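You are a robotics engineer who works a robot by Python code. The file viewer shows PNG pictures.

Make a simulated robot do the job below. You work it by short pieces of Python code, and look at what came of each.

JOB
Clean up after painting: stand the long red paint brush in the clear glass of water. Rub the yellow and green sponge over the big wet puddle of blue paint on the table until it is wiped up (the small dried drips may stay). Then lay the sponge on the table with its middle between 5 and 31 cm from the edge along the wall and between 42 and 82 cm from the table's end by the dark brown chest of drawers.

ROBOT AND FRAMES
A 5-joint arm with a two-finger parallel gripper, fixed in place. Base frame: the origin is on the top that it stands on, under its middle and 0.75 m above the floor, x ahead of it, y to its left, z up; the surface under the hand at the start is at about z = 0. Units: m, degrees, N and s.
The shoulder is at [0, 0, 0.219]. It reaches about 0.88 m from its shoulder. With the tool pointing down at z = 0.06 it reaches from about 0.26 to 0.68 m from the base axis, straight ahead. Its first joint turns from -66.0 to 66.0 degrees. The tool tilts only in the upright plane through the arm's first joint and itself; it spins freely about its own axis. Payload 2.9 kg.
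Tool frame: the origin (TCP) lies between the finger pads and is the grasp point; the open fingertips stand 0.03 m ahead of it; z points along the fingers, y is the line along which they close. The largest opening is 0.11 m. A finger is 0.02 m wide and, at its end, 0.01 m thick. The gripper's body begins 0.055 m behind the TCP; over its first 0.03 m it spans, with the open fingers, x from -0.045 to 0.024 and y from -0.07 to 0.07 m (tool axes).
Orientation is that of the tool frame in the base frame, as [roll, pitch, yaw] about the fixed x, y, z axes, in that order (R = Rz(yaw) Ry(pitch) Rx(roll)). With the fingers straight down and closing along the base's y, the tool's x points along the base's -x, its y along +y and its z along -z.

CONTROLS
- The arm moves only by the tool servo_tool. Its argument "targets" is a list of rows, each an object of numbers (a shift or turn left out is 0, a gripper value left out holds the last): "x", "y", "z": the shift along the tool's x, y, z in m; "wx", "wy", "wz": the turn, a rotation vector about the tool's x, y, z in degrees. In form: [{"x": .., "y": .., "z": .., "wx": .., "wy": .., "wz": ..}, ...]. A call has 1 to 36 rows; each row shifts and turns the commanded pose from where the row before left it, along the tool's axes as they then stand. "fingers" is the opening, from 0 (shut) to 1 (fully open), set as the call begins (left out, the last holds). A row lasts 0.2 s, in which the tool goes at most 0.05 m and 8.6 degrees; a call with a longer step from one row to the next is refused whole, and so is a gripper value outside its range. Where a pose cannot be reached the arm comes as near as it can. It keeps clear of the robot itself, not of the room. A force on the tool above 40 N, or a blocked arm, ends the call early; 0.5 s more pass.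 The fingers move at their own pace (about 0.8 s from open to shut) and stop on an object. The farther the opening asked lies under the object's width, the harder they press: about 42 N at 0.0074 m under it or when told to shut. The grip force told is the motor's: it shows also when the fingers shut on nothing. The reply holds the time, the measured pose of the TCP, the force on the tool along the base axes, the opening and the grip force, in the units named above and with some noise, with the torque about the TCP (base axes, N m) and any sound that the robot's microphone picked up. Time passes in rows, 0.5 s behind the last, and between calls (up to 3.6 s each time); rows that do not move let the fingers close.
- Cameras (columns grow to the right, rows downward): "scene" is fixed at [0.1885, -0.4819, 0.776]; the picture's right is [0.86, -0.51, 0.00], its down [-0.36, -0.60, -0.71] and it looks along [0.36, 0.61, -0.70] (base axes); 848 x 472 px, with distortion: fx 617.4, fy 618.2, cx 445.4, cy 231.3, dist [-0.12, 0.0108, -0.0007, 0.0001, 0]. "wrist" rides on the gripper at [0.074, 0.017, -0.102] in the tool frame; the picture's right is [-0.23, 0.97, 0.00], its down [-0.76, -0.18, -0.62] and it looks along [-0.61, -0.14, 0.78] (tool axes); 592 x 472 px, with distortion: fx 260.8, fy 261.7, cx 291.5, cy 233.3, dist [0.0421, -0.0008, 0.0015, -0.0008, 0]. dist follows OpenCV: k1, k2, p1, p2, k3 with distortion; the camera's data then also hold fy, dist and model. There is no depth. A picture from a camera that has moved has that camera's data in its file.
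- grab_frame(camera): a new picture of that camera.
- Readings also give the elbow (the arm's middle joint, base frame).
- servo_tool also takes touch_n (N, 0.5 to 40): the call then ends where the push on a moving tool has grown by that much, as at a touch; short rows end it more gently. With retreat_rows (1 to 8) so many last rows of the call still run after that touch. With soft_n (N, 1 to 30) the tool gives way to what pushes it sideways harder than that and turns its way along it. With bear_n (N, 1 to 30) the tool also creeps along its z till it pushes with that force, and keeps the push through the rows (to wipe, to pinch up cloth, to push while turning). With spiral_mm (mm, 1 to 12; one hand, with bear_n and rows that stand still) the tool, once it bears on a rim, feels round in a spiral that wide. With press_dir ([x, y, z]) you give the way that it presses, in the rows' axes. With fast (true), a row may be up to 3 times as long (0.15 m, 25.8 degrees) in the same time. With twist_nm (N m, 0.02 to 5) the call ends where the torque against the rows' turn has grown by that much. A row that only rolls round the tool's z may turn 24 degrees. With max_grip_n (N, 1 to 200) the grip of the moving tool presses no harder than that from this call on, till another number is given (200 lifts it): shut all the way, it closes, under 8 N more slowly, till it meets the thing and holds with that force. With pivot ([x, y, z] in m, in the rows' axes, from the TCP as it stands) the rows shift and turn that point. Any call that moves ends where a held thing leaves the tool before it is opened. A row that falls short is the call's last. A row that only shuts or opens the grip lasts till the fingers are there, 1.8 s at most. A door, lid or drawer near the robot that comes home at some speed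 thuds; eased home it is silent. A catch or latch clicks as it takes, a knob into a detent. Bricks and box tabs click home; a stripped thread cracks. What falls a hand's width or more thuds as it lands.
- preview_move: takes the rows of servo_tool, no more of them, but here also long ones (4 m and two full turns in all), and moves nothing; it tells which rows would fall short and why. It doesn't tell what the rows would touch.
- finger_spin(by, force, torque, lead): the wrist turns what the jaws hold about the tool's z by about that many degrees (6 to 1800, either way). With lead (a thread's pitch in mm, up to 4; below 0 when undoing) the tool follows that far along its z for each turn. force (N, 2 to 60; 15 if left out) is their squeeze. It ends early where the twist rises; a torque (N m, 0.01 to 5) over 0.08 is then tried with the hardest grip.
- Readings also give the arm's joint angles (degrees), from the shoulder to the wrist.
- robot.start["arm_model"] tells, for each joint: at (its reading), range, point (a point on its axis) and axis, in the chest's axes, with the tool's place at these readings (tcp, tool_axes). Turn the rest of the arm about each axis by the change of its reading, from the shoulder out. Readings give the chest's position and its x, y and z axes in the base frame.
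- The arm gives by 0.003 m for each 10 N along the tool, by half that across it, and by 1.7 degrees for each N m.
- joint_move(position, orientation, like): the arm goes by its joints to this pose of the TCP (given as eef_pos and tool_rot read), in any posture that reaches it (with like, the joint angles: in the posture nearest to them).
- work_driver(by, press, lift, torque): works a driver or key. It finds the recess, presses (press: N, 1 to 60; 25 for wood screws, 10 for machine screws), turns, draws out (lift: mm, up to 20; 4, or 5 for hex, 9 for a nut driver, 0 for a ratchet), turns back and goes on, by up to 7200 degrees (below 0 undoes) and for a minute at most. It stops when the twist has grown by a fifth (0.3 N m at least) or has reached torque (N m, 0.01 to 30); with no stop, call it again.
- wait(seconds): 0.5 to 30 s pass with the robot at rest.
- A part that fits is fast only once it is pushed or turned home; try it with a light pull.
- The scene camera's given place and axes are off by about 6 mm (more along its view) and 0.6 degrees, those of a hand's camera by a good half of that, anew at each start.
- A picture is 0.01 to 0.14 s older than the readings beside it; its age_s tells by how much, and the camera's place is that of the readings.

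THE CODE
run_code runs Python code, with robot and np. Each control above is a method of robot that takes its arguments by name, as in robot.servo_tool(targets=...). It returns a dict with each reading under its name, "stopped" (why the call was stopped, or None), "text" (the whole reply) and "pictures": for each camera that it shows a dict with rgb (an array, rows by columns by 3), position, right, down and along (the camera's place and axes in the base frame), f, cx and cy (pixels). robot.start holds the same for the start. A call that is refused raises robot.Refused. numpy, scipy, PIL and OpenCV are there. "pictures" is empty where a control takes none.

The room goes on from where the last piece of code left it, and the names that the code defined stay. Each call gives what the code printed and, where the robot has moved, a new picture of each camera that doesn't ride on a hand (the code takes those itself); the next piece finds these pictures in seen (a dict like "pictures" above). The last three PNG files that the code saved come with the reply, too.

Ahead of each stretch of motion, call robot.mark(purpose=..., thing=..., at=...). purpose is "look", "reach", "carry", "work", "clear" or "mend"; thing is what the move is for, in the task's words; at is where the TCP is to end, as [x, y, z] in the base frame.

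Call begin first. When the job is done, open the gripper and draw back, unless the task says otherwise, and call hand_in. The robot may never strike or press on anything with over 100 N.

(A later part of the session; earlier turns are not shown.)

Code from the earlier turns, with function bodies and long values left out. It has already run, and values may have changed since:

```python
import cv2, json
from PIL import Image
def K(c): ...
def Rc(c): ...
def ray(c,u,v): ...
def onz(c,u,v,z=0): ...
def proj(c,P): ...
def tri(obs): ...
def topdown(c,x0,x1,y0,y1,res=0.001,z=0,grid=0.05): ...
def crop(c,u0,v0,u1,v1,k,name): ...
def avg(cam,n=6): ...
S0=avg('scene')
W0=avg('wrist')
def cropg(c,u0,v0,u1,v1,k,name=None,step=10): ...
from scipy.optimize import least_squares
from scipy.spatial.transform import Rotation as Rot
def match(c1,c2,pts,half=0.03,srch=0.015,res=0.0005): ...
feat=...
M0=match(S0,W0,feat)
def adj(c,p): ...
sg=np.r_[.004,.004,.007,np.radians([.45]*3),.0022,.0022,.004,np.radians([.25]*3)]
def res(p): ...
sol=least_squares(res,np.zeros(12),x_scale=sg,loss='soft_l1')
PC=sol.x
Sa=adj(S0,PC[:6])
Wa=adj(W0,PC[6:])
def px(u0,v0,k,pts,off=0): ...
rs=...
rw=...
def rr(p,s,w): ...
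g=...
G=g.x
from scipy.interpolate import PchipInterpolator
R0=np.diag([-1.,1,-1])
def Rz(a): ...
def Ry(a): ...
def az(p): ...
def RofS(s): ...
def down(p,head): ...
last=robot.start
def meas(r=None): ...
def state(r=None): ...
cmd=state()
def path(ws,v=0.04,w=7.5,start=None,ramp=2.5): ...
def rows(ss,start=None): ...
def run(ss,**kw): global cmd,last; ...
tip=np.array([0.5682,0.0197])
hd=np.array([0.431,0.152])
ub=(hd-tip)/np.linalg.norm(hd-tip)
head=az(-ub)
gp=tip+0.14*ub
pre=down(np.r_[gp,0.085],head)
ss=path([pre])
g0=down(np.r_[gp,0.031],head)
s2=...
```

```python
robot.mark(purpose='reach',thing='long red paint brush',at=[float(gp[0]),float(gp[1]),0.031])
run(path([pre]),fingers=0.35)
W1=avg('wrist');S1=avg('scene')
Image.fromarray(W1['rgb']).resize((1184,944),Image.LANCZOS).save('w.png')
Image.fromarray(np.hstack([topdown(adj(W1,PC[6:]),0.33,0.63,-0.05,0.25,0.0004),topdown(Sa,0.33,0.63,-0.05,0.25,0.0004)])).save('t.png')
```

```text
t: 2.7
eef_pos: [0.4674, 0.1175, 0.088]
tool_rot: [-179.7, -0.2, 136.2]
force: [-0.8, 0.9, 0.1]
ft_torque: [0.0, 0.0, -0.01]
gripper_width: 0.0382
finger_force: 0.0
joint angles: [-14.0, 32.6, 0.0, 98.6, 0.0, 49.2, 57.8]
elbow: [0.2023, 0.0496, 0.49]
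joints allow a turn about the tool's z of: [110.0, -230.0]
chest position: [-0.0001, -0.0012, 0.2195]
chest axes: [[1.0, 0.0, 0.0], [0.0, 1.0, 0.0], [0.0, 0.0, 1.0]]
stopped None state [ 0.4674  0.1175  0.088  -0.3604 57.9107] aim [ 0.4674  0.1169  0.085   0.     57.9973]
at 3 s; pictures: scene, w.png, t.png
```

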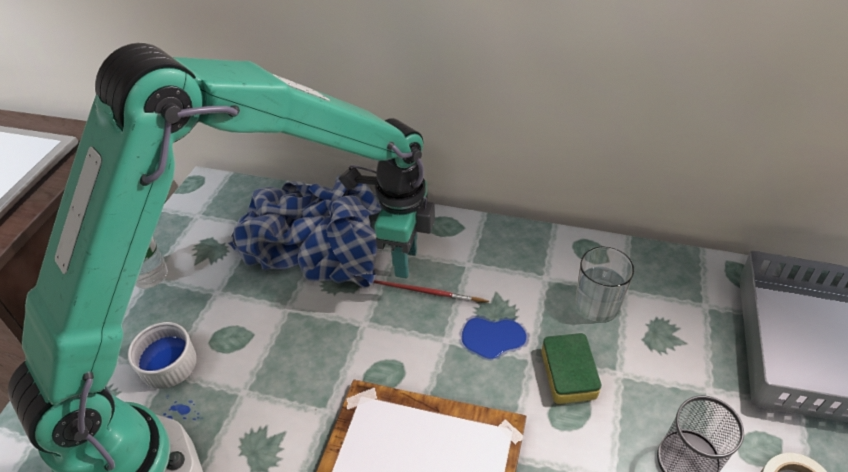

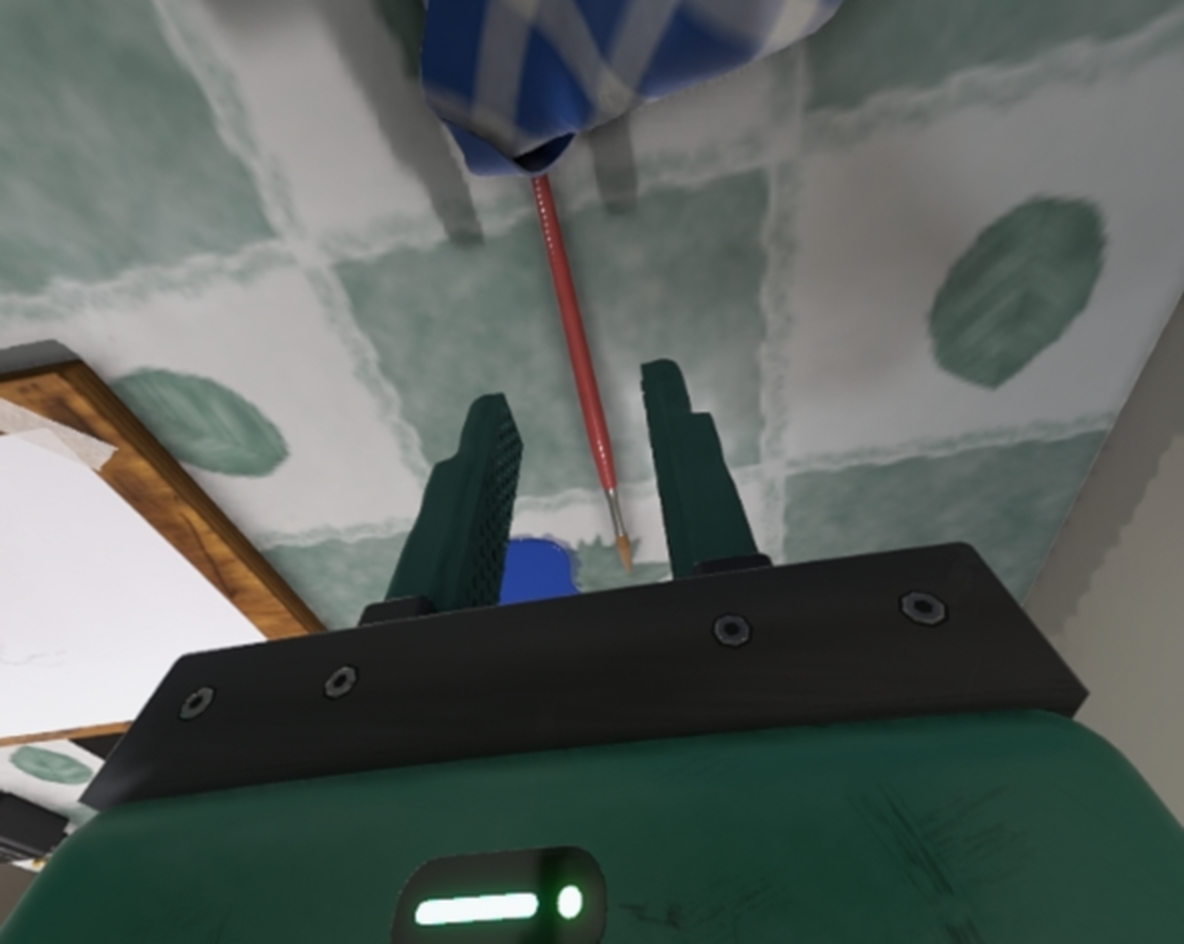

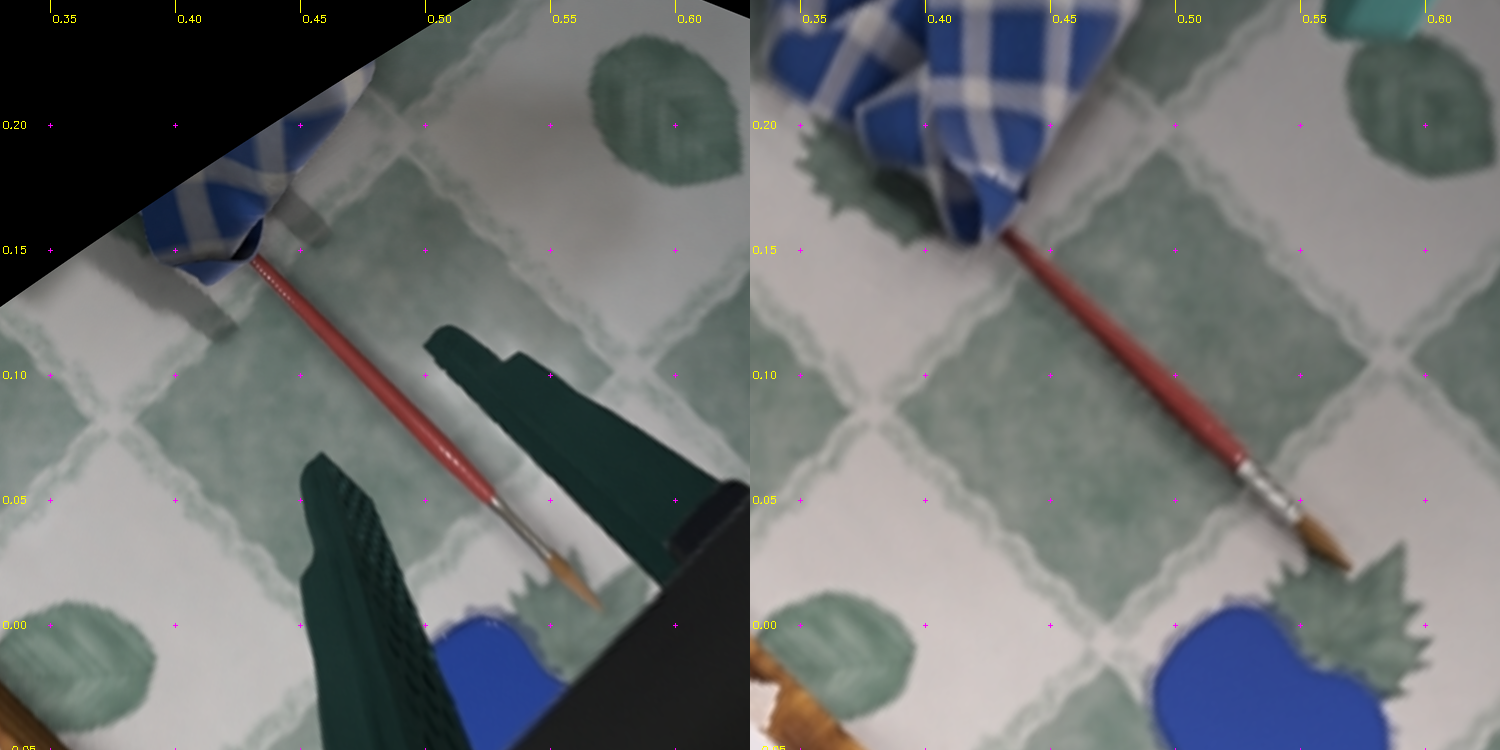

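```python
print(W1['position'],W1['age_s'], robot.grab_frame(camera='wrist')['pictures']['wrist']['position'])
featb=[(0.38,0.085),(0.47,-0.01),(0.585,0.105),(0.59,0.2),(0.37,0.01),(0.5,0.19),(0.55,0.16),(0.41,0.05),(0.62,0.14),(0.38,0.03),(0.36,0.08),(0.6,0.12)]
M1=match(S0,W1,featb,half=0.022)
for m in M1: print(np.array(m[2]))
views=[(W0,M0),(W1,M1)]
def BA():
    n=len(views);sg2=np.r_[sg,0.001,np.tile(np.r_[[.0005]*3,np.radians([.1]*3)],n)]
    def res(p):
        s=adj(S0,p[:6]);r=[p/sg2]
        for i,(Wv,M) in enumerate(views):
            w=adj(adj(Wv,p[6:12]),p[13+6*i:19+6*i])
            for a,b,_ in M: r.append((onz(s,*a,p[12])-onz(w,*b,p[12]))[:2]/0.0006)
        return np.concatenate(r)
    sol=least_squares(res,np.zeros(len(sg2)),x_scale=sg2,loss='soft_l1',f_scale=2);print(sol.x/sg2,np.std(sol.fun[len(sg2):]));return sol.x
PB=BA();Sa=adj(S0,PB[:6]);Wa=adj(adj(W0,PB[6:12]),PB[13:19]);W1a=adj(adj(W1,PB[6:12]),PB[19:25])
g=least_squares(rr,[.71,-.07,.09,.04],args=(Sa,Wa));print('rim',g.x,np.abs(g.fun).max())
qs=px(330,220,5,[(795,407),(707,393),(610,376),(222,310)])
for q,w_ in zip(qs,px(0,0,2,[(631,574),(621,536),(611,490)])): print(tri([(Sa,*q),(W1a,*w_)]))
for q in px(0,0,2,[(541,180),(567,300),(590,400)]): print(onz(W1a,*q,0.004))
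cropg(W1,220,70,380,300,5,'w.png')
```

```text
[0.4276 0.181  0.1893] 0.027 [0.4276 0.181  0.1893]
[ 0.38    0.085  -0.002  -0.005   0.9574]
[ 0.59    0.2    -0.0035 -0.009   0.9244]
[ 0.37    0.01   -0.002  -0.004   0.9464]
[ 0.55    0.16   -0.003  -0.0075  0.8805]
[ 0.41    0.05   -0.0025 -0.005   0.9172]
[ 0.62    0.14   -0.0045 -0.009   0.9779]
[ 0.38    0.03   -0.0035 -0.0045  0.9017]
[ 0.36    0.08   -0.0015 -0.005   0.9226]
[ 0.6     0.12   -0.0035 -0.008   0.8523]
[ 0.6554 -0.0164  0.9513  0.4605  0.5488 -1.4049  0.5957 -1.6291 -0.7048
  0.2926 -0.0915  0.3014  0.3199 -0.1806 -0.272  -0.2527  0.1158  0.2228
 -0.0636  0.3139 -0.0173  0.1679  0.0002 -0.2602  0.1835] 0.6338363506851776
rim [ 0.7085 -0.0734  0.092   0.0393] 0.0010232073771312689
(array([0.5626, 0.0188, 0.008 ]), [np.float64(0.000935327722384547), np.float64(0.0009353277223847966)])
(array([0.5421, 0.0384, 0.0075]), [np.float64(0.0008723082848124787), np.float64(0.0008723082848123426)])
(array([0.52  , 0.0605, 0.0078]), [np.float64(0.001468007877308409), np.float64(0.0014680078773083912)])
[0.4317 0.1503 0.004 ]
[0.4585 0.1227 0.004 ]
[0.4884 0.0927 0.004 ]
at 3 s; pictures: w.png
```

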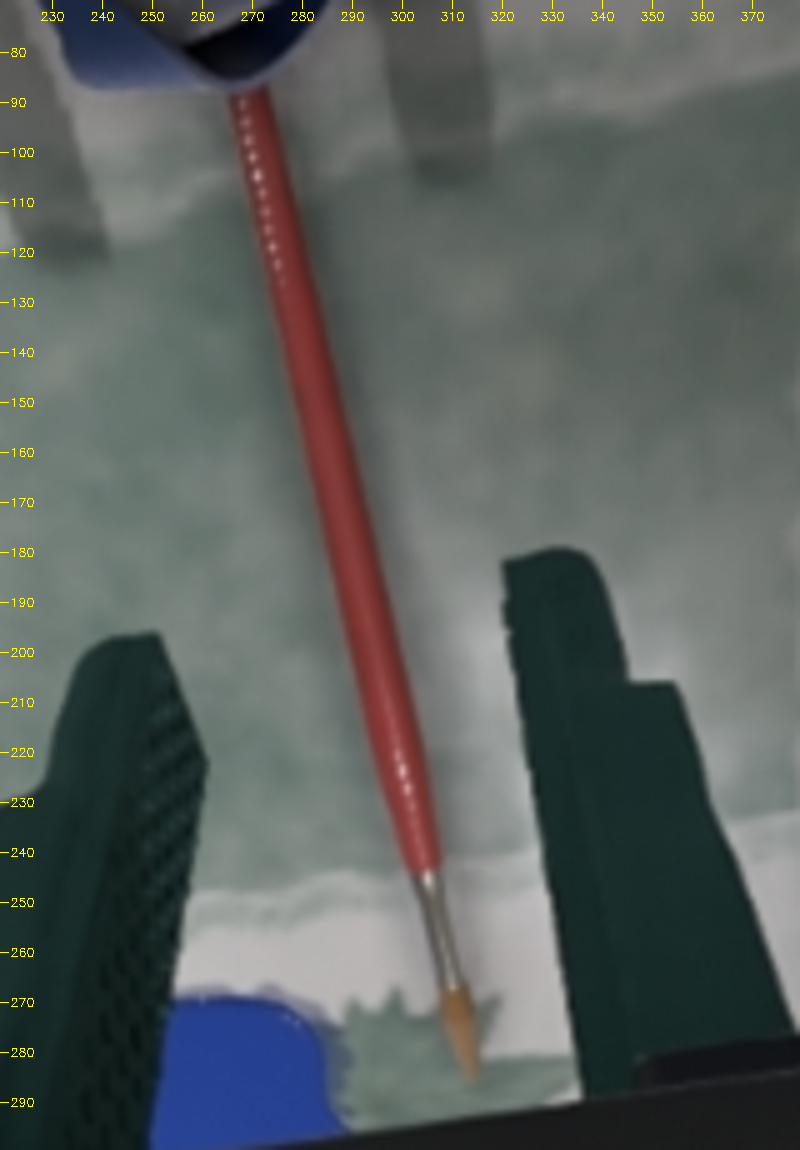

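```python
r=robot.grab_frame(camera='wrist');print({k:v for k,v in r.items() if k!='pictures'})
p0,Rt0=meas(robot.start)
print(Rt0.T@(W0['position']-p0),Rc(W0)@Rt0)
CT=Rc(W0)@Rt0
Rt=Rc(W1).T@CT;pt=W1['position']-Rt@np.array([0.074,0.017,-0.102]);print(pt,Rot.from_matrix(Rt).as_euler('xyz',degrees=True))
F=np.array([(0.01,-0.0191,0.03),(-0.01,-0.0191,0.03),(0.01,0.0191,0.03)])
print(proj(W1,pt+F@Rt.T),proj(adj(W1,PB[6:12]),pt+F@Rt.T))
```

```text
{'stopped': None, 'text': 'taken', 'taken': ''}
[ 0.0734  0.0166 -0.1034] [[-0.2264  0.974   0.0008]
 [-0.7617 -0.1765 -0.6234]
 [-0.6071 -0.1417  0.7819]]
[0.4685 0.1174 0.0871] [-179.6659   -0.259   136.2151]
[[254.9895 184.9026]
 [265.2392 213.6734]
 [322.1619 170.5826]] [[253.3424 191.6872]
 [263.4974 219.4292]
 [319.158  178.019 ]]
at 3 s; pictures: none, as the robot has not moved
```

```python
tip=np.array([0.563,0.018]);head=-45.0;ub=-np.array([np.cos(np.radians(head)),np.sin(np.radians(head))]);gp=tip+0.14*ub
robot.mark(purpose='reach',thing='long red paint brush',at=[float(gp[0]),float(gp[1]),0.031])
run(path([down(np.r_[gp,0.05],head),down(np.r_[gp,0.030],head)],v=0.005,ramp=1),touch_n=3)
W2=avg('wrist')
Image.fromarray(W2['rgb']).resize((1184,944),Image.LANCZOS).save('w.png')
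cropg(avg('scene'),340,230,500,330,7,'s.png')
```

```text
t: 5.5
eef_pos: [0.4634, 0.1161, 0.0307]
tool_rot: [-179.8, -0.1, 135.3]
force: [0.9, 0.0, 0.7]
ft_torque: [-0.03, 0.01, 0.01]
gripper_width: 0.0382
finger_force: 0.1
joint angles: [-14.1, 38.2, 0.0, 100.6, 0.0, 41.5, 58.8]
elbow: [0.2247, 0.0583, 0.4676]
joints allow a turn about the tool's z of: [110.0, -230.0]
chest position: [-0.0001, -0.0012, 0.2195]
chest axes: [[1.0, 0.0, 0.0], [0.0, 1.0, 0.0], [0.0, 0.0, 1.0]]
stopped None state [ 0.4634  0.1161  0.0307 -0.2229 58.7652] aim [ 0.464   0.117   0.03    0.     59.1517]
at 6 s; pictures: scene, w.png, s.png
```

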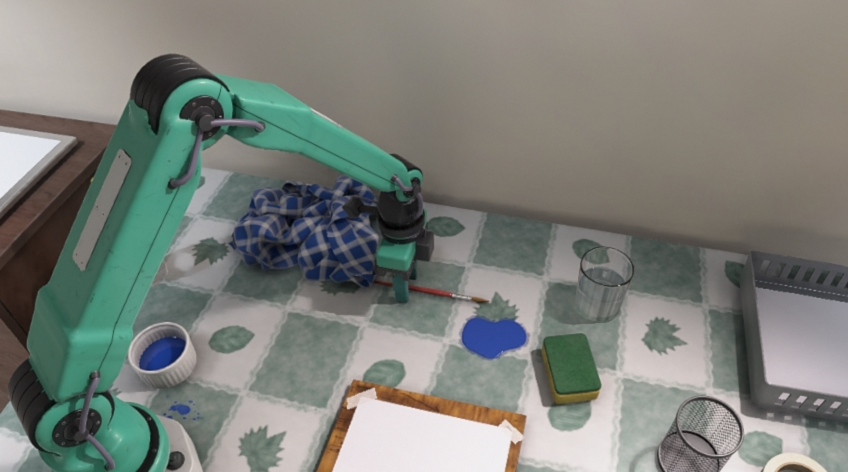

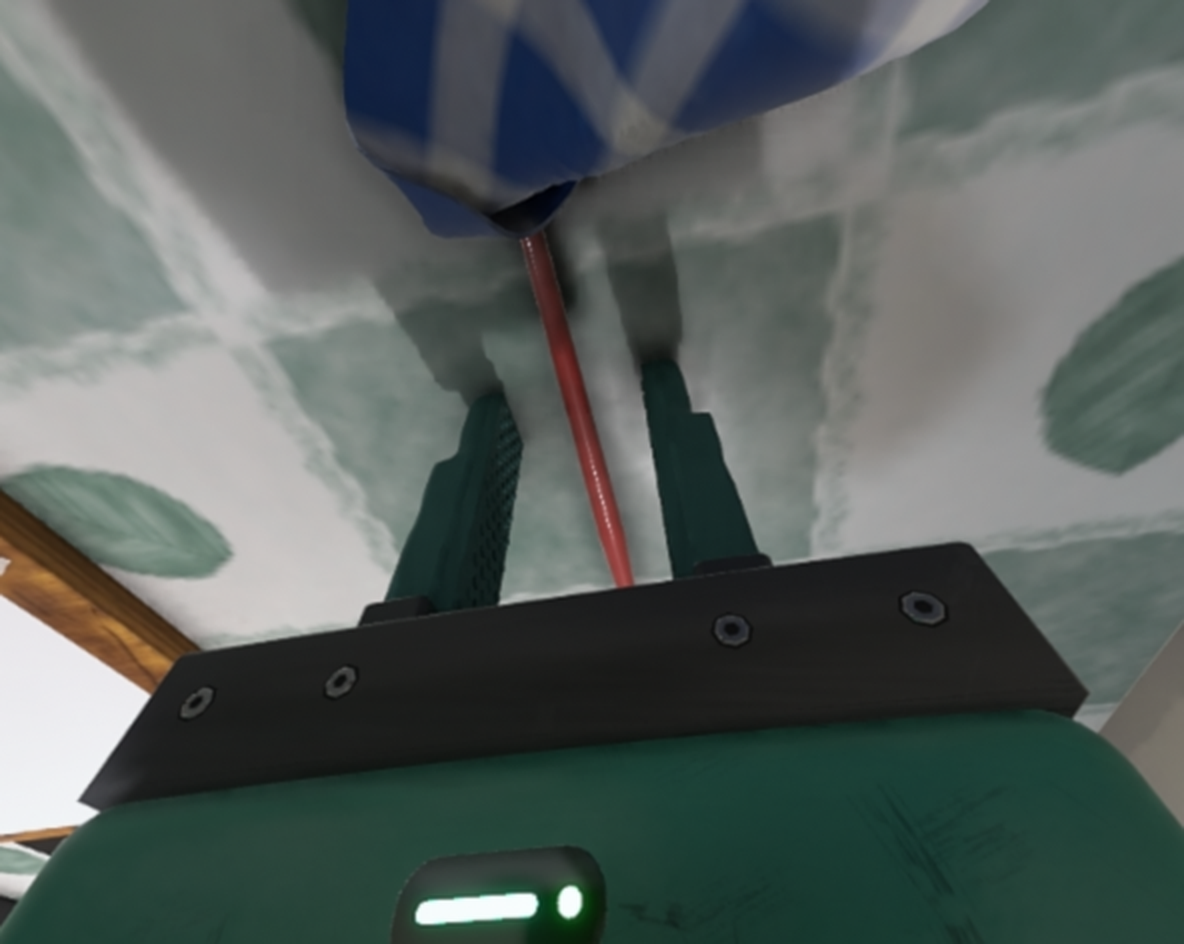

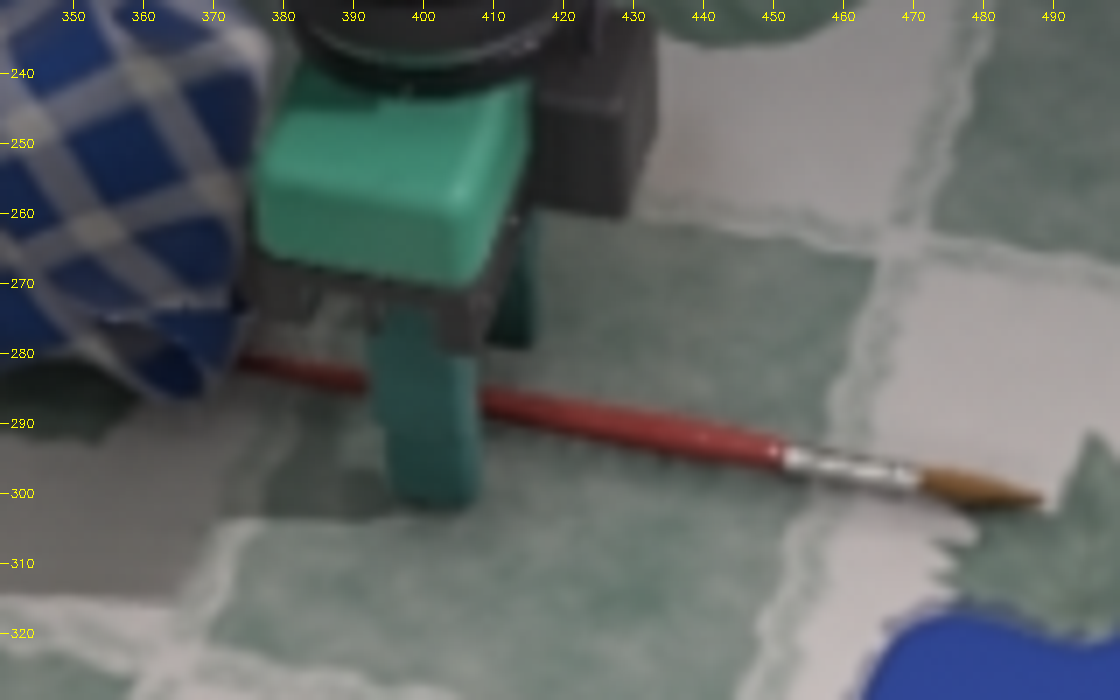

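```python
run([cmd],fingers=0,max_grip_n=25)
W3=avg('wrist');S3=avg('scene')
cropg(W3,200,90,380,310,4,'w.png')
cropg(S3,340,230,500,330,7,'s.png')
```

```text
t: 7.3
eef_pos: [0.4634, 0.1159, 0.0305]
tool_rot: [-179.8, -0.1, 134.8]
force: [0.2, 0.2, -0.6]
mean force: [0.05, -0.08, 0.16]
ft_torque: [-0.01, -0.02, 0.02]
gripper_width: 0.0058
finger_force: 39.8
joint angles: [-14.0, 38.2, 0.0, 100.6, 0.0, 41.5, 59.2]
elbow: [0.2247, 0.0583, 0.4676]
joints allow a turn about the tool's z of: [110.0, -230.0]
chest position: [-0.0001, -0.0012, 0.2195]
chest axes: [[1.0, 0.0, 0.0], [0.0, 1.0, 0.0], [0.0, 0.0, 1.0]]
stopped None state [ 0.4634  0.1159  0.0305 -0.223  59.2419] aim [ 0.464   0.117   0.03    0.     59.1517]
at 7 s; pictures: scene, w.png, s.png
```

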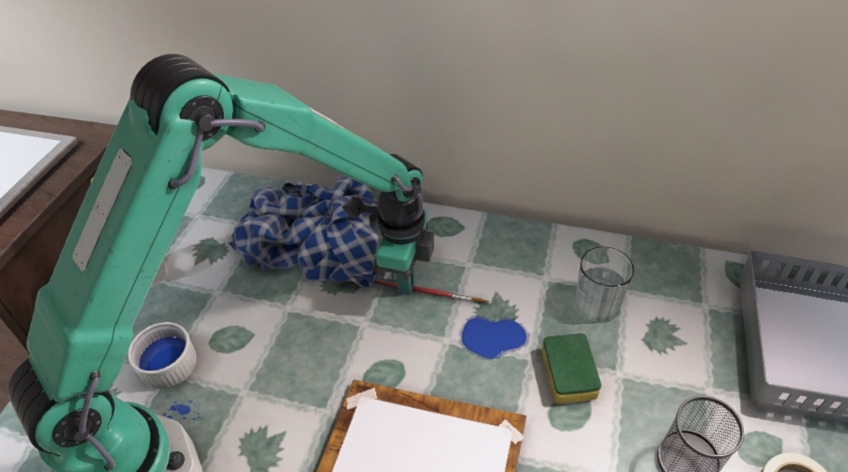

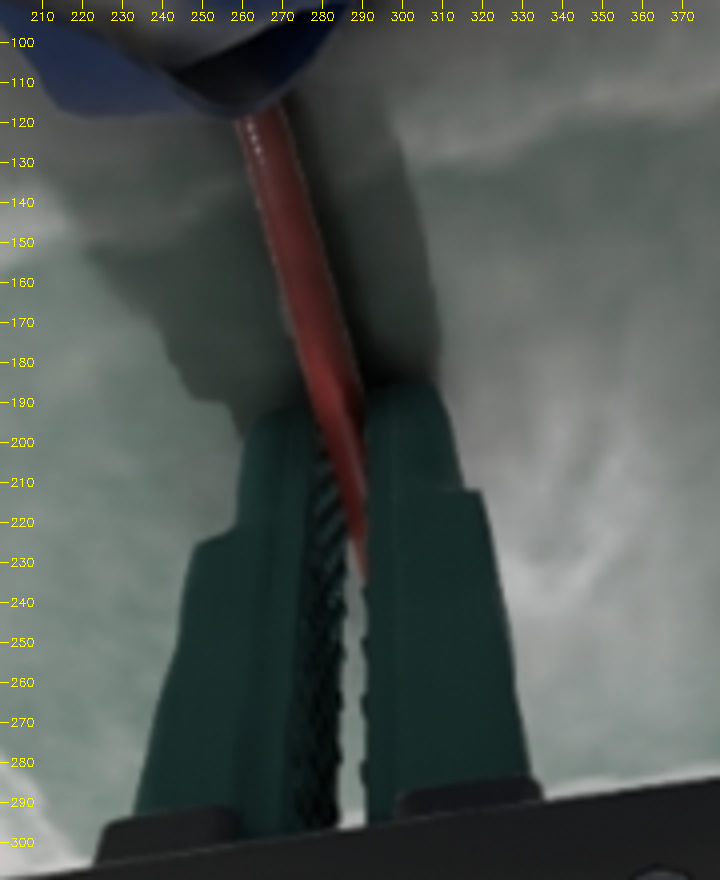

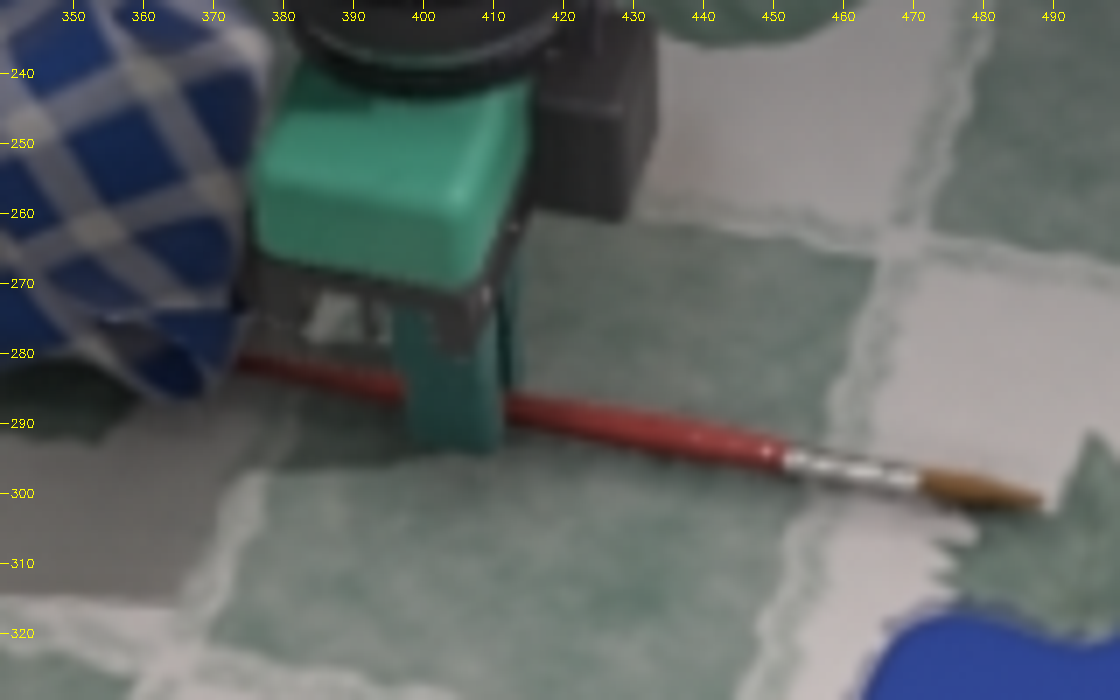

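```python
robot.mark(purpose='carry',thing='long red paint brush',at=[0.733,-0.06,0.145])
run(path([down(np.r_[gp-0.008*ub,0.033],head),down(np.r_[gp-0.035*ub,0.036],head),down(np.r_[gp-0.06*ub,0.04],head)],v=0.014,ramp=2))
W3=avg('wrist');S3=avg('scene')
Image.fromarray(W3['rgb']).resize((1184,944),Image.LANCZOS).save('w.png')
cropg(S3,340,220,560,340,6,'s.png')
```

```text
t: 8.9
eef_pos: [0.5076, 0.0755, 0.041]
tool_rot: [-179.8, -0.2, 134.8]
force: [0.1, 0.2, 0.3]
ft_torque: [0.01, 0.04, 0.01]
gripper_width: 0.0059
finger_force: 26.5
joint angles: [-8.4, 41.4, 0.0, 92.2, 0.0, 46.7, 53.6]
elbow: [0.2417, 0.037, 0.4556]
joints allow a turn about the tool's z of: [110.0, -220.0]
chest position: [-0.0001, -0.0012, 0.2195]
chest axes: [[1.0, 0.0, 0.0], [0.0, 1.0, 0.0], [0.0, 0.0, 1.0]]
stopped None state [ 0.5076  0.0755  0.041  -0.2796 53.6596] aim [ 0.5064  0.0746  0.04    0.     53.3762]
at 9 s; pictures: scene, w.png, s.png
```

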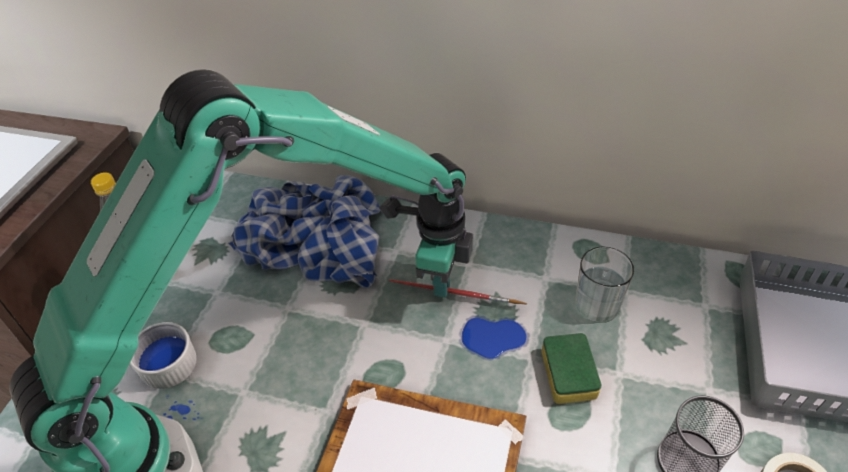

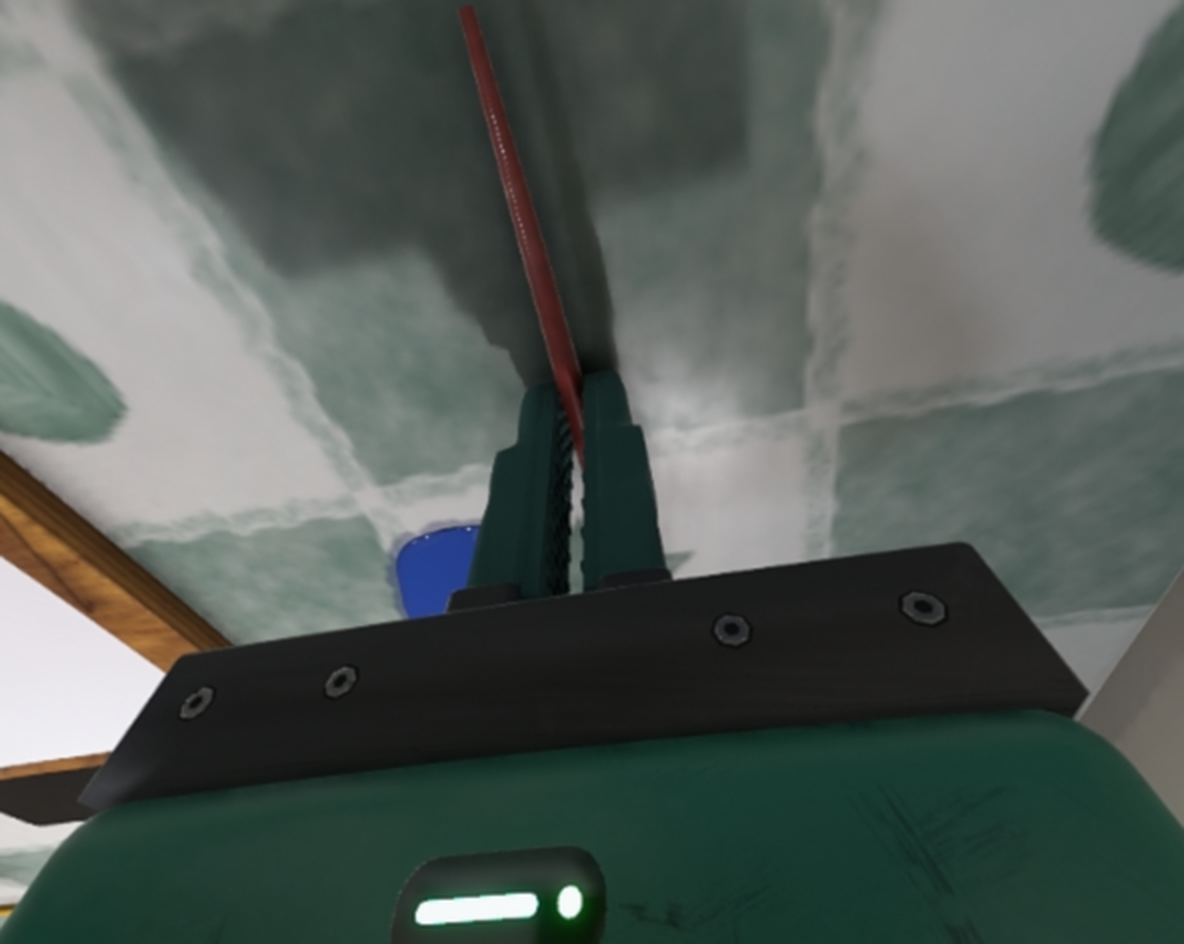

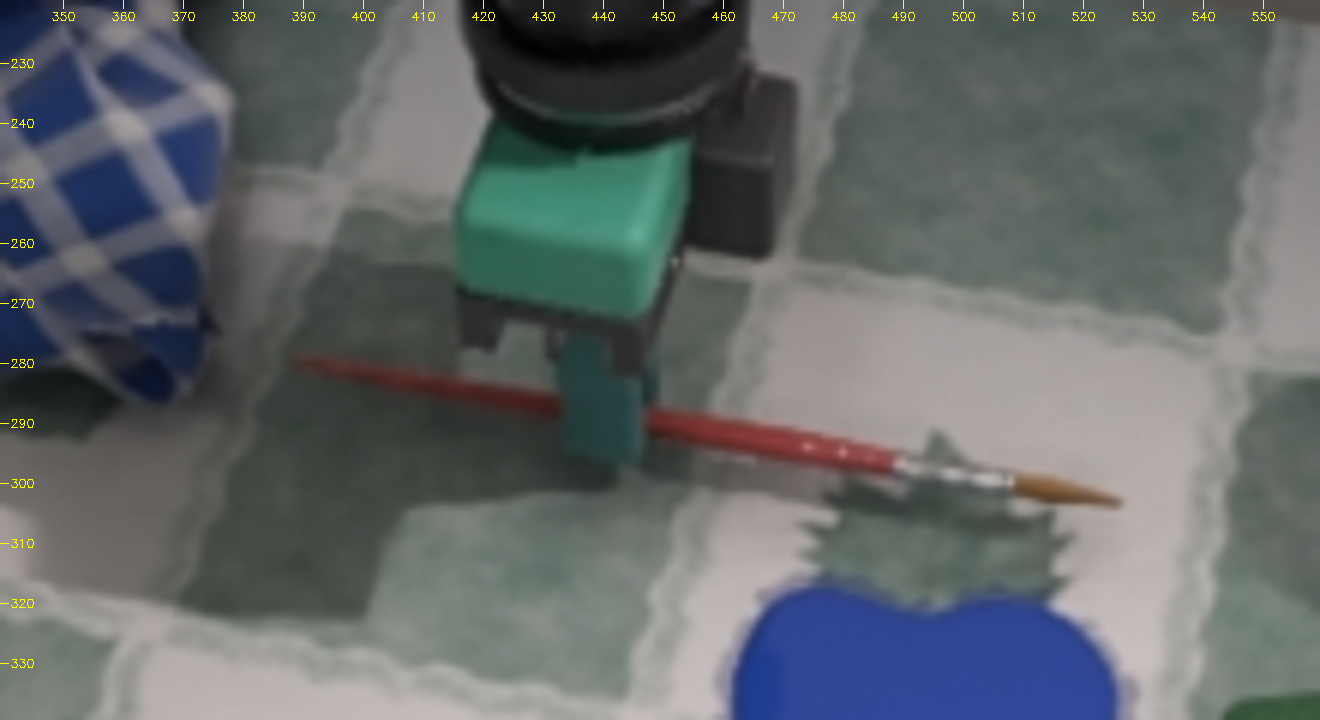

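```python
p,R=meas()
def inplane(c,q,p,R):
    d=ray(c,*q);o=np.array(c['position']);t=(p-o)@R[:,1]/(d@R[:,1]);return R.T@(o+t*d-p)
for q in px(340,220,6,[(1122,503),(296,362)]): print(inplane(Sa,q,p,R))
print(R.T@(tri([(Sa,*px(340,220,6,[(296,362)])[0]),(adj(W3,PB[6:12]),233,3)])[0]-p))
G=np.array([0.709,-0.0735,0.092,0.0393])
TIP=np.array([-0.139,0,0.024]);END=np.array([0.086,0,0.027])
def forTip(P,th,sp,pt=None):
    pt=TIP if pt is None else pt
    s=np.r_[P,th,sp]
    for _ in range(30): s[:3]=np.array(P)-RofS(s)@pt
    return s
TH,SP=61,166
s_=forTip([G[0],G[1],0.05],TH,SP);ax=RofS(s_)[:,0];lean=ax[:2]/np.linalg.norm(ax[:2]);print(ax,lean)
above=forTip(np.r_[G[:2]+0.008*lean,0.115],TH,SP);print(above)
ss=path([np.r_[0.522,0.062,0.10,3,60],np.r_[0.60,0.015,0.21,25,105],np.r_[0.70,-0.035,0.255,50,148],above])
C=np.array([0.251,0.627]);nw=np.array([-0.7071,-0.7071])
for s in ss:
    R_=RofS(s);t=s[:3]+R_@TIP;e=s[:3]+R_@END;c=s[:3]+R_@np.array([0.09,0.02,-0.11])
    print(s,t,round(np.linalg.norm(t[:2]-G[:2]),3),'wall',round((e[:2]-C)@nw,3),round((c[:2]-C)@nw,3))
print(robot.preview_move(targets=rows(ss))['text'])
```

```text
[-0.1383  0.      0.0235]
[ 0.0871 -0.      0.0299]
[ 0.087  -0.0011  0.0287]
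[0.4832 0.2152 0.8486] [0.9135 0.4068]
[  0.7624  -0.0389   0.2446  61.     166.    ]
[ 0.509   0.0724  0.0514  0.4554 54.4019] [ 0.6052 -0.0281  0.028 ] 0.113 wall 0.208 0.188
[ 0.5152  0.0672  0.0778  1.597  56.9413] [ 0.6061 -0.0384  0.056 ] 0.109 wall 0.202 0.184
[ 0.5266  0.0588  0.1105  4.0414 62.2441] [ 0.6061 -0.0561  0.0911] 0.104 wall 0.189 0.176
[ 0.5376  0.0513  0.1332  6.8252 68.2029] [ 0.6037 -0.072   0.1155] 0.105 wall 0.176 0.168
[ 0.5478  0.0448  0.1514  9.6907 74.2677] [ 0.5998 -0.0851  0.1341] 0.11 wall 0.162 0.16
[ 0.5577  0.0389  0.1665 12.6225 80.3901] [ 0.5951 -0.0959  0.1482] 0.116 wall 0.149 0.153
[ 0.5676  0.0331  0.1794 15.6139 86.5392] [ 0.5902 -0.1046  0.1586] 0.123 wall 0.137 0.147
[ 0.5777  0.0274  0.1907 18.6636 92.6915] [ 0.5858 -0.1112  0.1659] 0.129 wall 0.126 0.142
[ 0.5884  0.0214  0.2007 21.775  98.8257] [ 0.5825 -0.1162  0.1705] 0.134 wall 0.115 0.138
[  0.5998   0.0151   0.2099  24.9569 104.9189] [ 0.5809 -0.1197  0.173 ] 0.136 wall 0.106 0.135
[  0.6119   0.0078   0.2188  28.2151 110.929 ] [ 0.5812 -0.1224  0.1742] 0.137 wall 0.098 0.134
[  0.6242  -0.0004   0.2276  31.5497 116.8689] [ 0.5832 -0.1244  0.1742] 0.136 wall 0.092 0.135
[  0.637   -0.009    0.2358  34.9651 122.789 ] [ 0.5874 -0.1251  0.173 ] 0.132 wall 0.088 0.137
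[  0.6504  -0.0173   0.2431  38.4638 128.7332] [ 0.5944 -0.1243  0.1702] 0.125 wall 0.084 0.14
[  0.6648  -0.0248   0.2491  42.0462 134.7404] [ 0.6046 -0.1213  0.1657] 0.115 wall 0.081 0.143
[  0.6804  -0.0308   0.2532  45.7086 140.8431] [ 0.6184 -0.1158  0.1593] 0.1 wall 0.077 0.145
[  0.6974  -0.0347   0.255   49.4421 147.0672] [ 0.6361 -0.1073  0.1507] 0.08 wall 0.072 0.147
[  0.7167  -0.0367   0.2539  53.2392 153.3728] [ 0.6584 -0.0961  0.14  ] 0.055 wall 0.066 0.147
[  0.7388  -0.0383   0.2502  57.0969 159.6794] [ 0.6857 -0.0839  0.1278] 0.026 wall 0.059 0.145
[  0.7552  -0.0389   0.2465  59.8253 164.1017] [ 0.7069 -0.0745  0.1188] 0.002 wall 0.053 0.143
[  0.7624  -0.0389   0.2446  61.     166.    ] [ 0.7163 -0.0702  0.115 ] 0.008 wall 0.051 0.142
every row is in reach
at 9 s; pictures: scene
```

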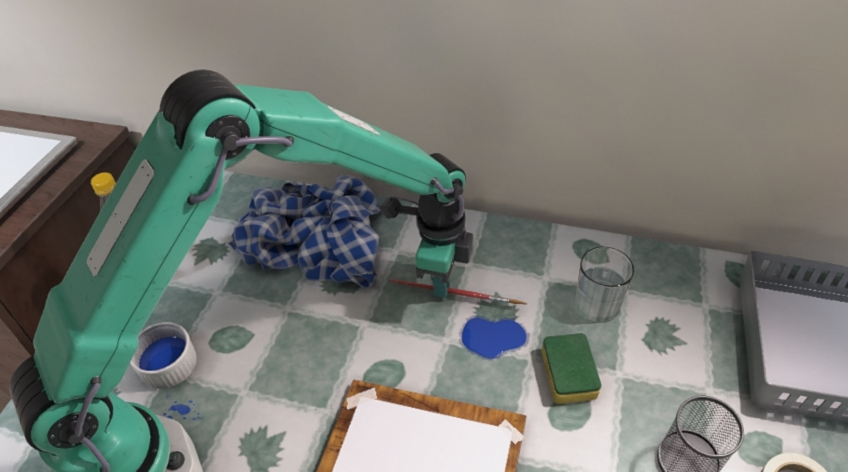

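```python
TH,SP=63,167
above=forTip(np.r_[G[:2]+0.004*lean,0.115],TH,SP)
ss=path([np.r_[0.522,0.062,0.10,3,60],np.r_[0.60,0.015,0.21,25,105],np.r_[0.70,-0.037,0.257,51,148],above])
run(ss)
W4=avg('wrist');S4=avg('scene')
Image.fromarray(W4['rgb']).resize((1184,944),Image.LANCZOS).save('w.png')
def overlay(c,cal,box,k,pts,name):
    im=cropg(c,*box,k)
    for q in proj(cal,pts): cv2.circle(im,(int((q[0]-box[0]+.5)*k),int((q[1]-box[1]+.5)*k)),3,(255,0,255),1)
    Image.fromarray(im).save(name)
p,R=meas()
overlay(S4,Sa,(560,100,740,330),5,[p+R@TIP,p+R@END,G[:3]],'s.png')
```

```text
t: 13.7
eef_pos: [0.7552, -0.0434, 0.2476]
tool_rot: [156.2, -60.5, 23.7]
force: [-0.6, -0.2, -0.4]
ft_torque: [0.0, -0.01, 0.03]
gripper_width: 0.0059
finger_force: 26.0
joint angles: [3.2, 42.9, 0.0, 70.8, 0.0, 3.1, 167.1]
elbow: [0.2513, -0.0123, 0.4463]
joints allow a turn about the tool's z of: [0.0, -340.0]
chest position: [-0.0001, -0.0012, 0.2195]
chest axes: [[1.0, 0.0, 0.0], [0.0, 1.0, 0.0], [0.0, 0.0, 1.0]]
stopped None state [  0.7552  -0.0434   0.2476  63.2211 167.087 ] aim [  0.7545  -0.0429   0.2466  63.     167.    ]
at 14 s; pictures: scene, w.png, s.png
```

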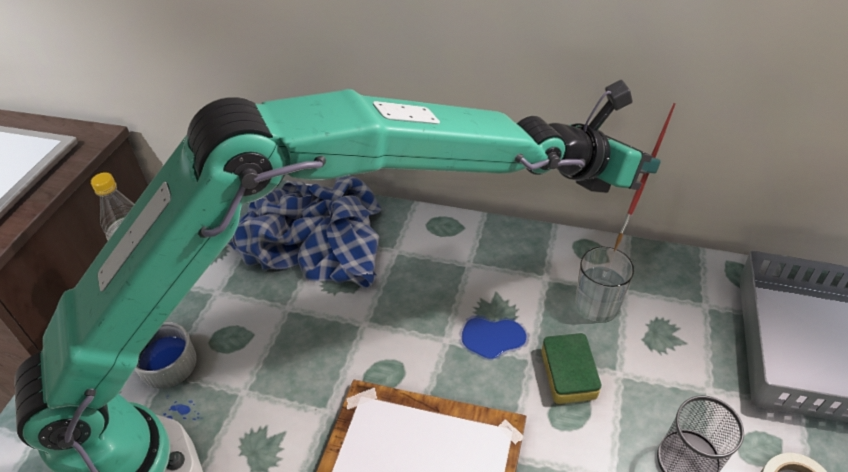

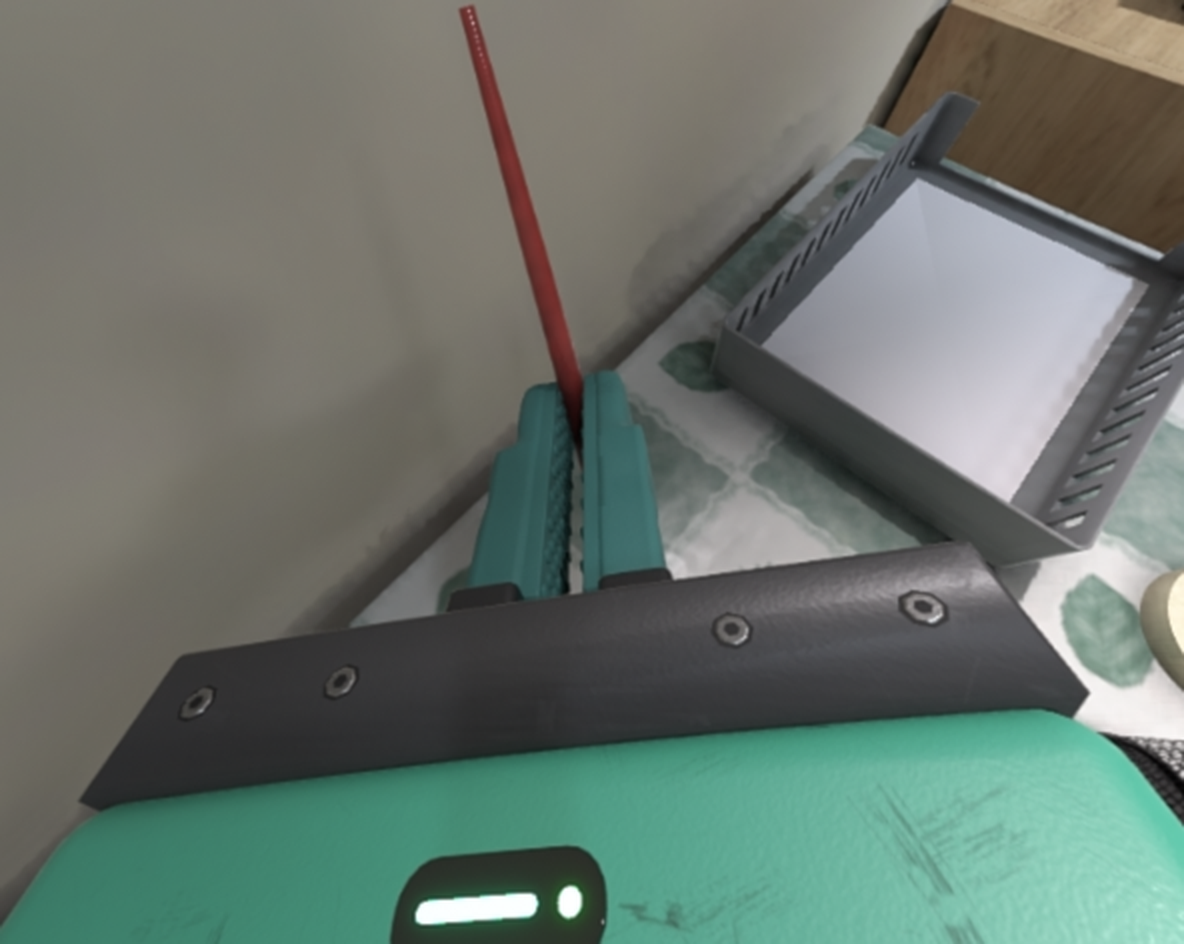

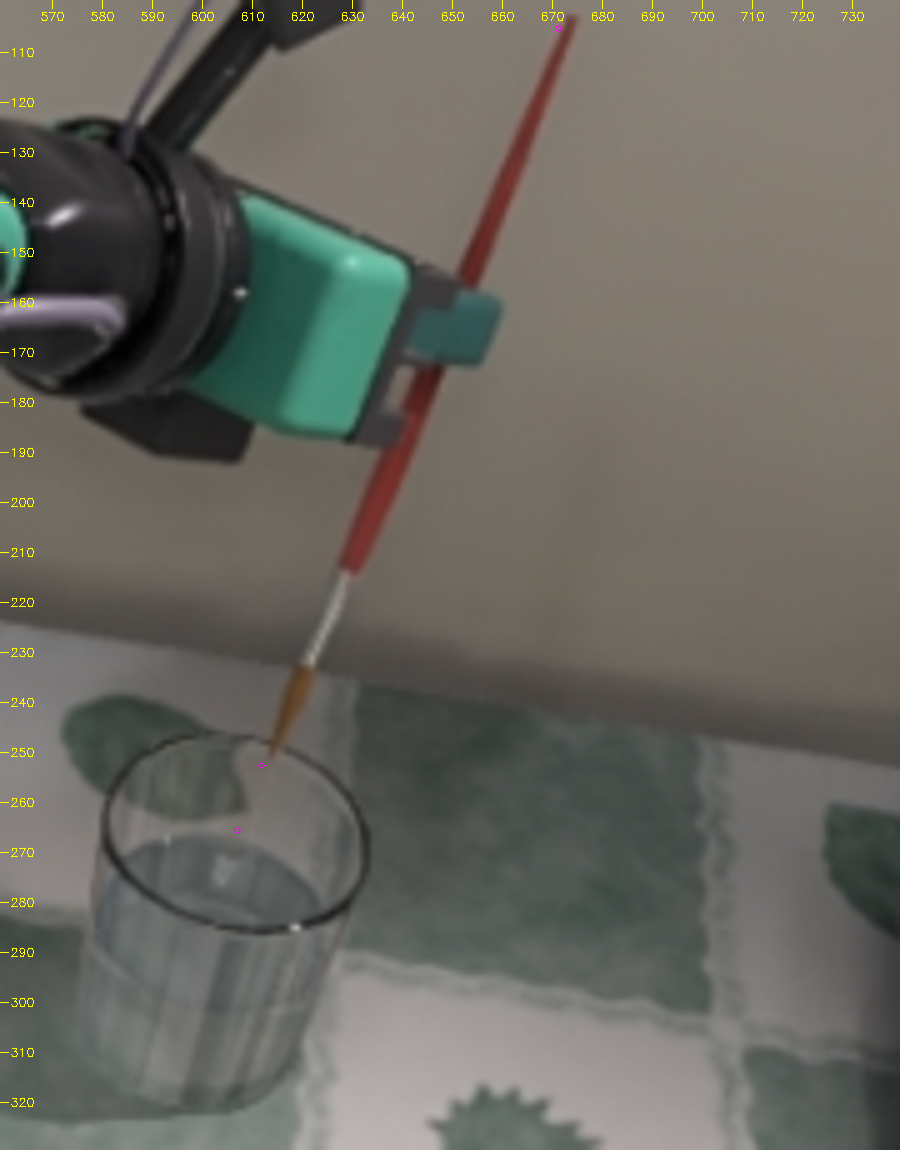

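```python
print(proj(Sa,[p+R@TIP,p+R@END]),p+R@TIP, 'seen',px(560,100,5,[(271,759),(575,16)]))
TIP=np.array([-0.1385,0,0.0235]);END=np.array([0.087,0,0.029])
mid=forTip(np.r_[G[:2]-0.014*lean,0.065],61,167);low=forTip(np.r_[G[:2]-0.023*lean,0.03],60,167);fin=forTip(np.r_[G[:2]-0.025*lean,0.012],59.5,167)
for s in (mid,low,fin):
    R_=RofS(s);t=s[:3]+R_@TIP;e=s[:3]+R_@END;q=t+(e-t)*(G[2]-t[2])/(e[2]-t[2])
    print(s,'at rim',np.linalg.norm(q[:2]-G[:2]),'finger low',s[:3]+R_@np.array([-0.01,-0.02,0.03]),'body',s[:3]+R_@np.array([-0.05,-0.03,-0.055]))
```

```text
[[611.7969 252.6679]
 [671.1127 105.2439]] [ 0.7139 -0.0721  0.1158] seen [(613.7, 251.3), (674.5, 102.7)]
[  0.7431  -0.0512   0.1944  61.     167.    ] at rim 0.003557547715519944 finger low [ 0.7636 -0.0353  0.1674] body [ 0.6695 -0.0281  0.1726]
[  0.7373  -0.0553   0.1586  60.     167.    ] at rim 0.018593506849430647 finger low [ 0.7574 -0.0395  0.1313] body [ 0.6635 -0.0317  0.1381]
[  0.7366  -0.0563   0.1402  59.5    167.    ] at rim 0.029562769860133082 finger low [ 0.7565 -0.0405  0.1127] body [ 0.6627 -0.0326  0.1203]
at 14 s; pictures: none, as the robot has not moved
```

```python
mid=forTip(np.r_[G[:2]-0.014*lean,0.065],62,167);low=forTip(np.r_[G[:2]-0.023*lean,0.028],61,167);fin=forTip(np.r_[G[:2]-0.026*lean,0.011],60.7,167)
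run(path([mid,low],v=0.02,ramp=2))
if not last['stopped']: run(path([fin],v=0.004,ramp=1),touch_n=1.5)
W5=avg('wrist');S5=avg('scene')
Image.fromarray(W5['rgb']).resize((1184,944),Image.LANCZOS).save('w.png')
p,R=meas();print(proj(Sa,[p+R@TIP,p+R@END]),p+R@TIP)
overlay(S5,Sa,(550,150,690,330),6,[p+R@TIP,p+R@END,G[:3]],'s.png')
```

```text
t: 15.6
eef_pos: [0.7348, -0.0533, 0.1583]
tool_rot: [157.7, -58.7, 21.6]
force: [0.0, 0.6, -0.2]
ft_torque: [-0.01, -0.03, 0.03]
gripper_width: 0.0059
finger_force: 25.7
joint angles: [4.2, 46.8, 0.0, 79.0, 0.0, -7.0, 166.9]
elbow: [0.2651, -0.019, 0.4307]
joints allow a turn about the tool's z of: [0.0, -340.0]
chest position: [-0.0001, -0.0012, 0.2195]
chest axes: [[1.0, 0.0, 0.0], [0.0, 1.0, 0.0], [0.0, 0.0, 1.0]]
stopped None state [  0.7348  -0.0533   0.1583  61.2712 166.9564] aim [  0.7351  -0.0551   0.1574  61.     167.    ]
t: 17.4
eef_pos: [0.7321, -0.0547, 0.1414]
tool_rot: [158.2, -58.2, 20.9]
force: [-0.5, -0.3, 0.1]
ft_torque: [0.04, -0.03, 0.01]
gripper_width: 0.0059
finger_force: 25.9
joint angles: [4.4, 48.1, 0.0, 79.6, 0.0, -8.5, 167.0]
elbow: [0.2715, -0.0189, 0.4242]
joints allow a turn about the tool's z of: [0.0, -340.0]
chest position: [-0.0001, -0.0012, 0.2195]
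chest axes: [[1.0, 0.0, 0.0], [0.0, 1.0, 0.0], [0.0, 0.0, 1.0]]
stopped None state [  0.7321  -0.0547   0.1414  60.7073 167.0476] aim [  0.7331  -0.0565   0.1402  60.7    167.    ]
[[589.8969 309.7105]
 [651.4109 176.2498]] [ 0.6844 -0.0823  0.0122]
at 17 s; pictures: scene, w.png, s.png
```

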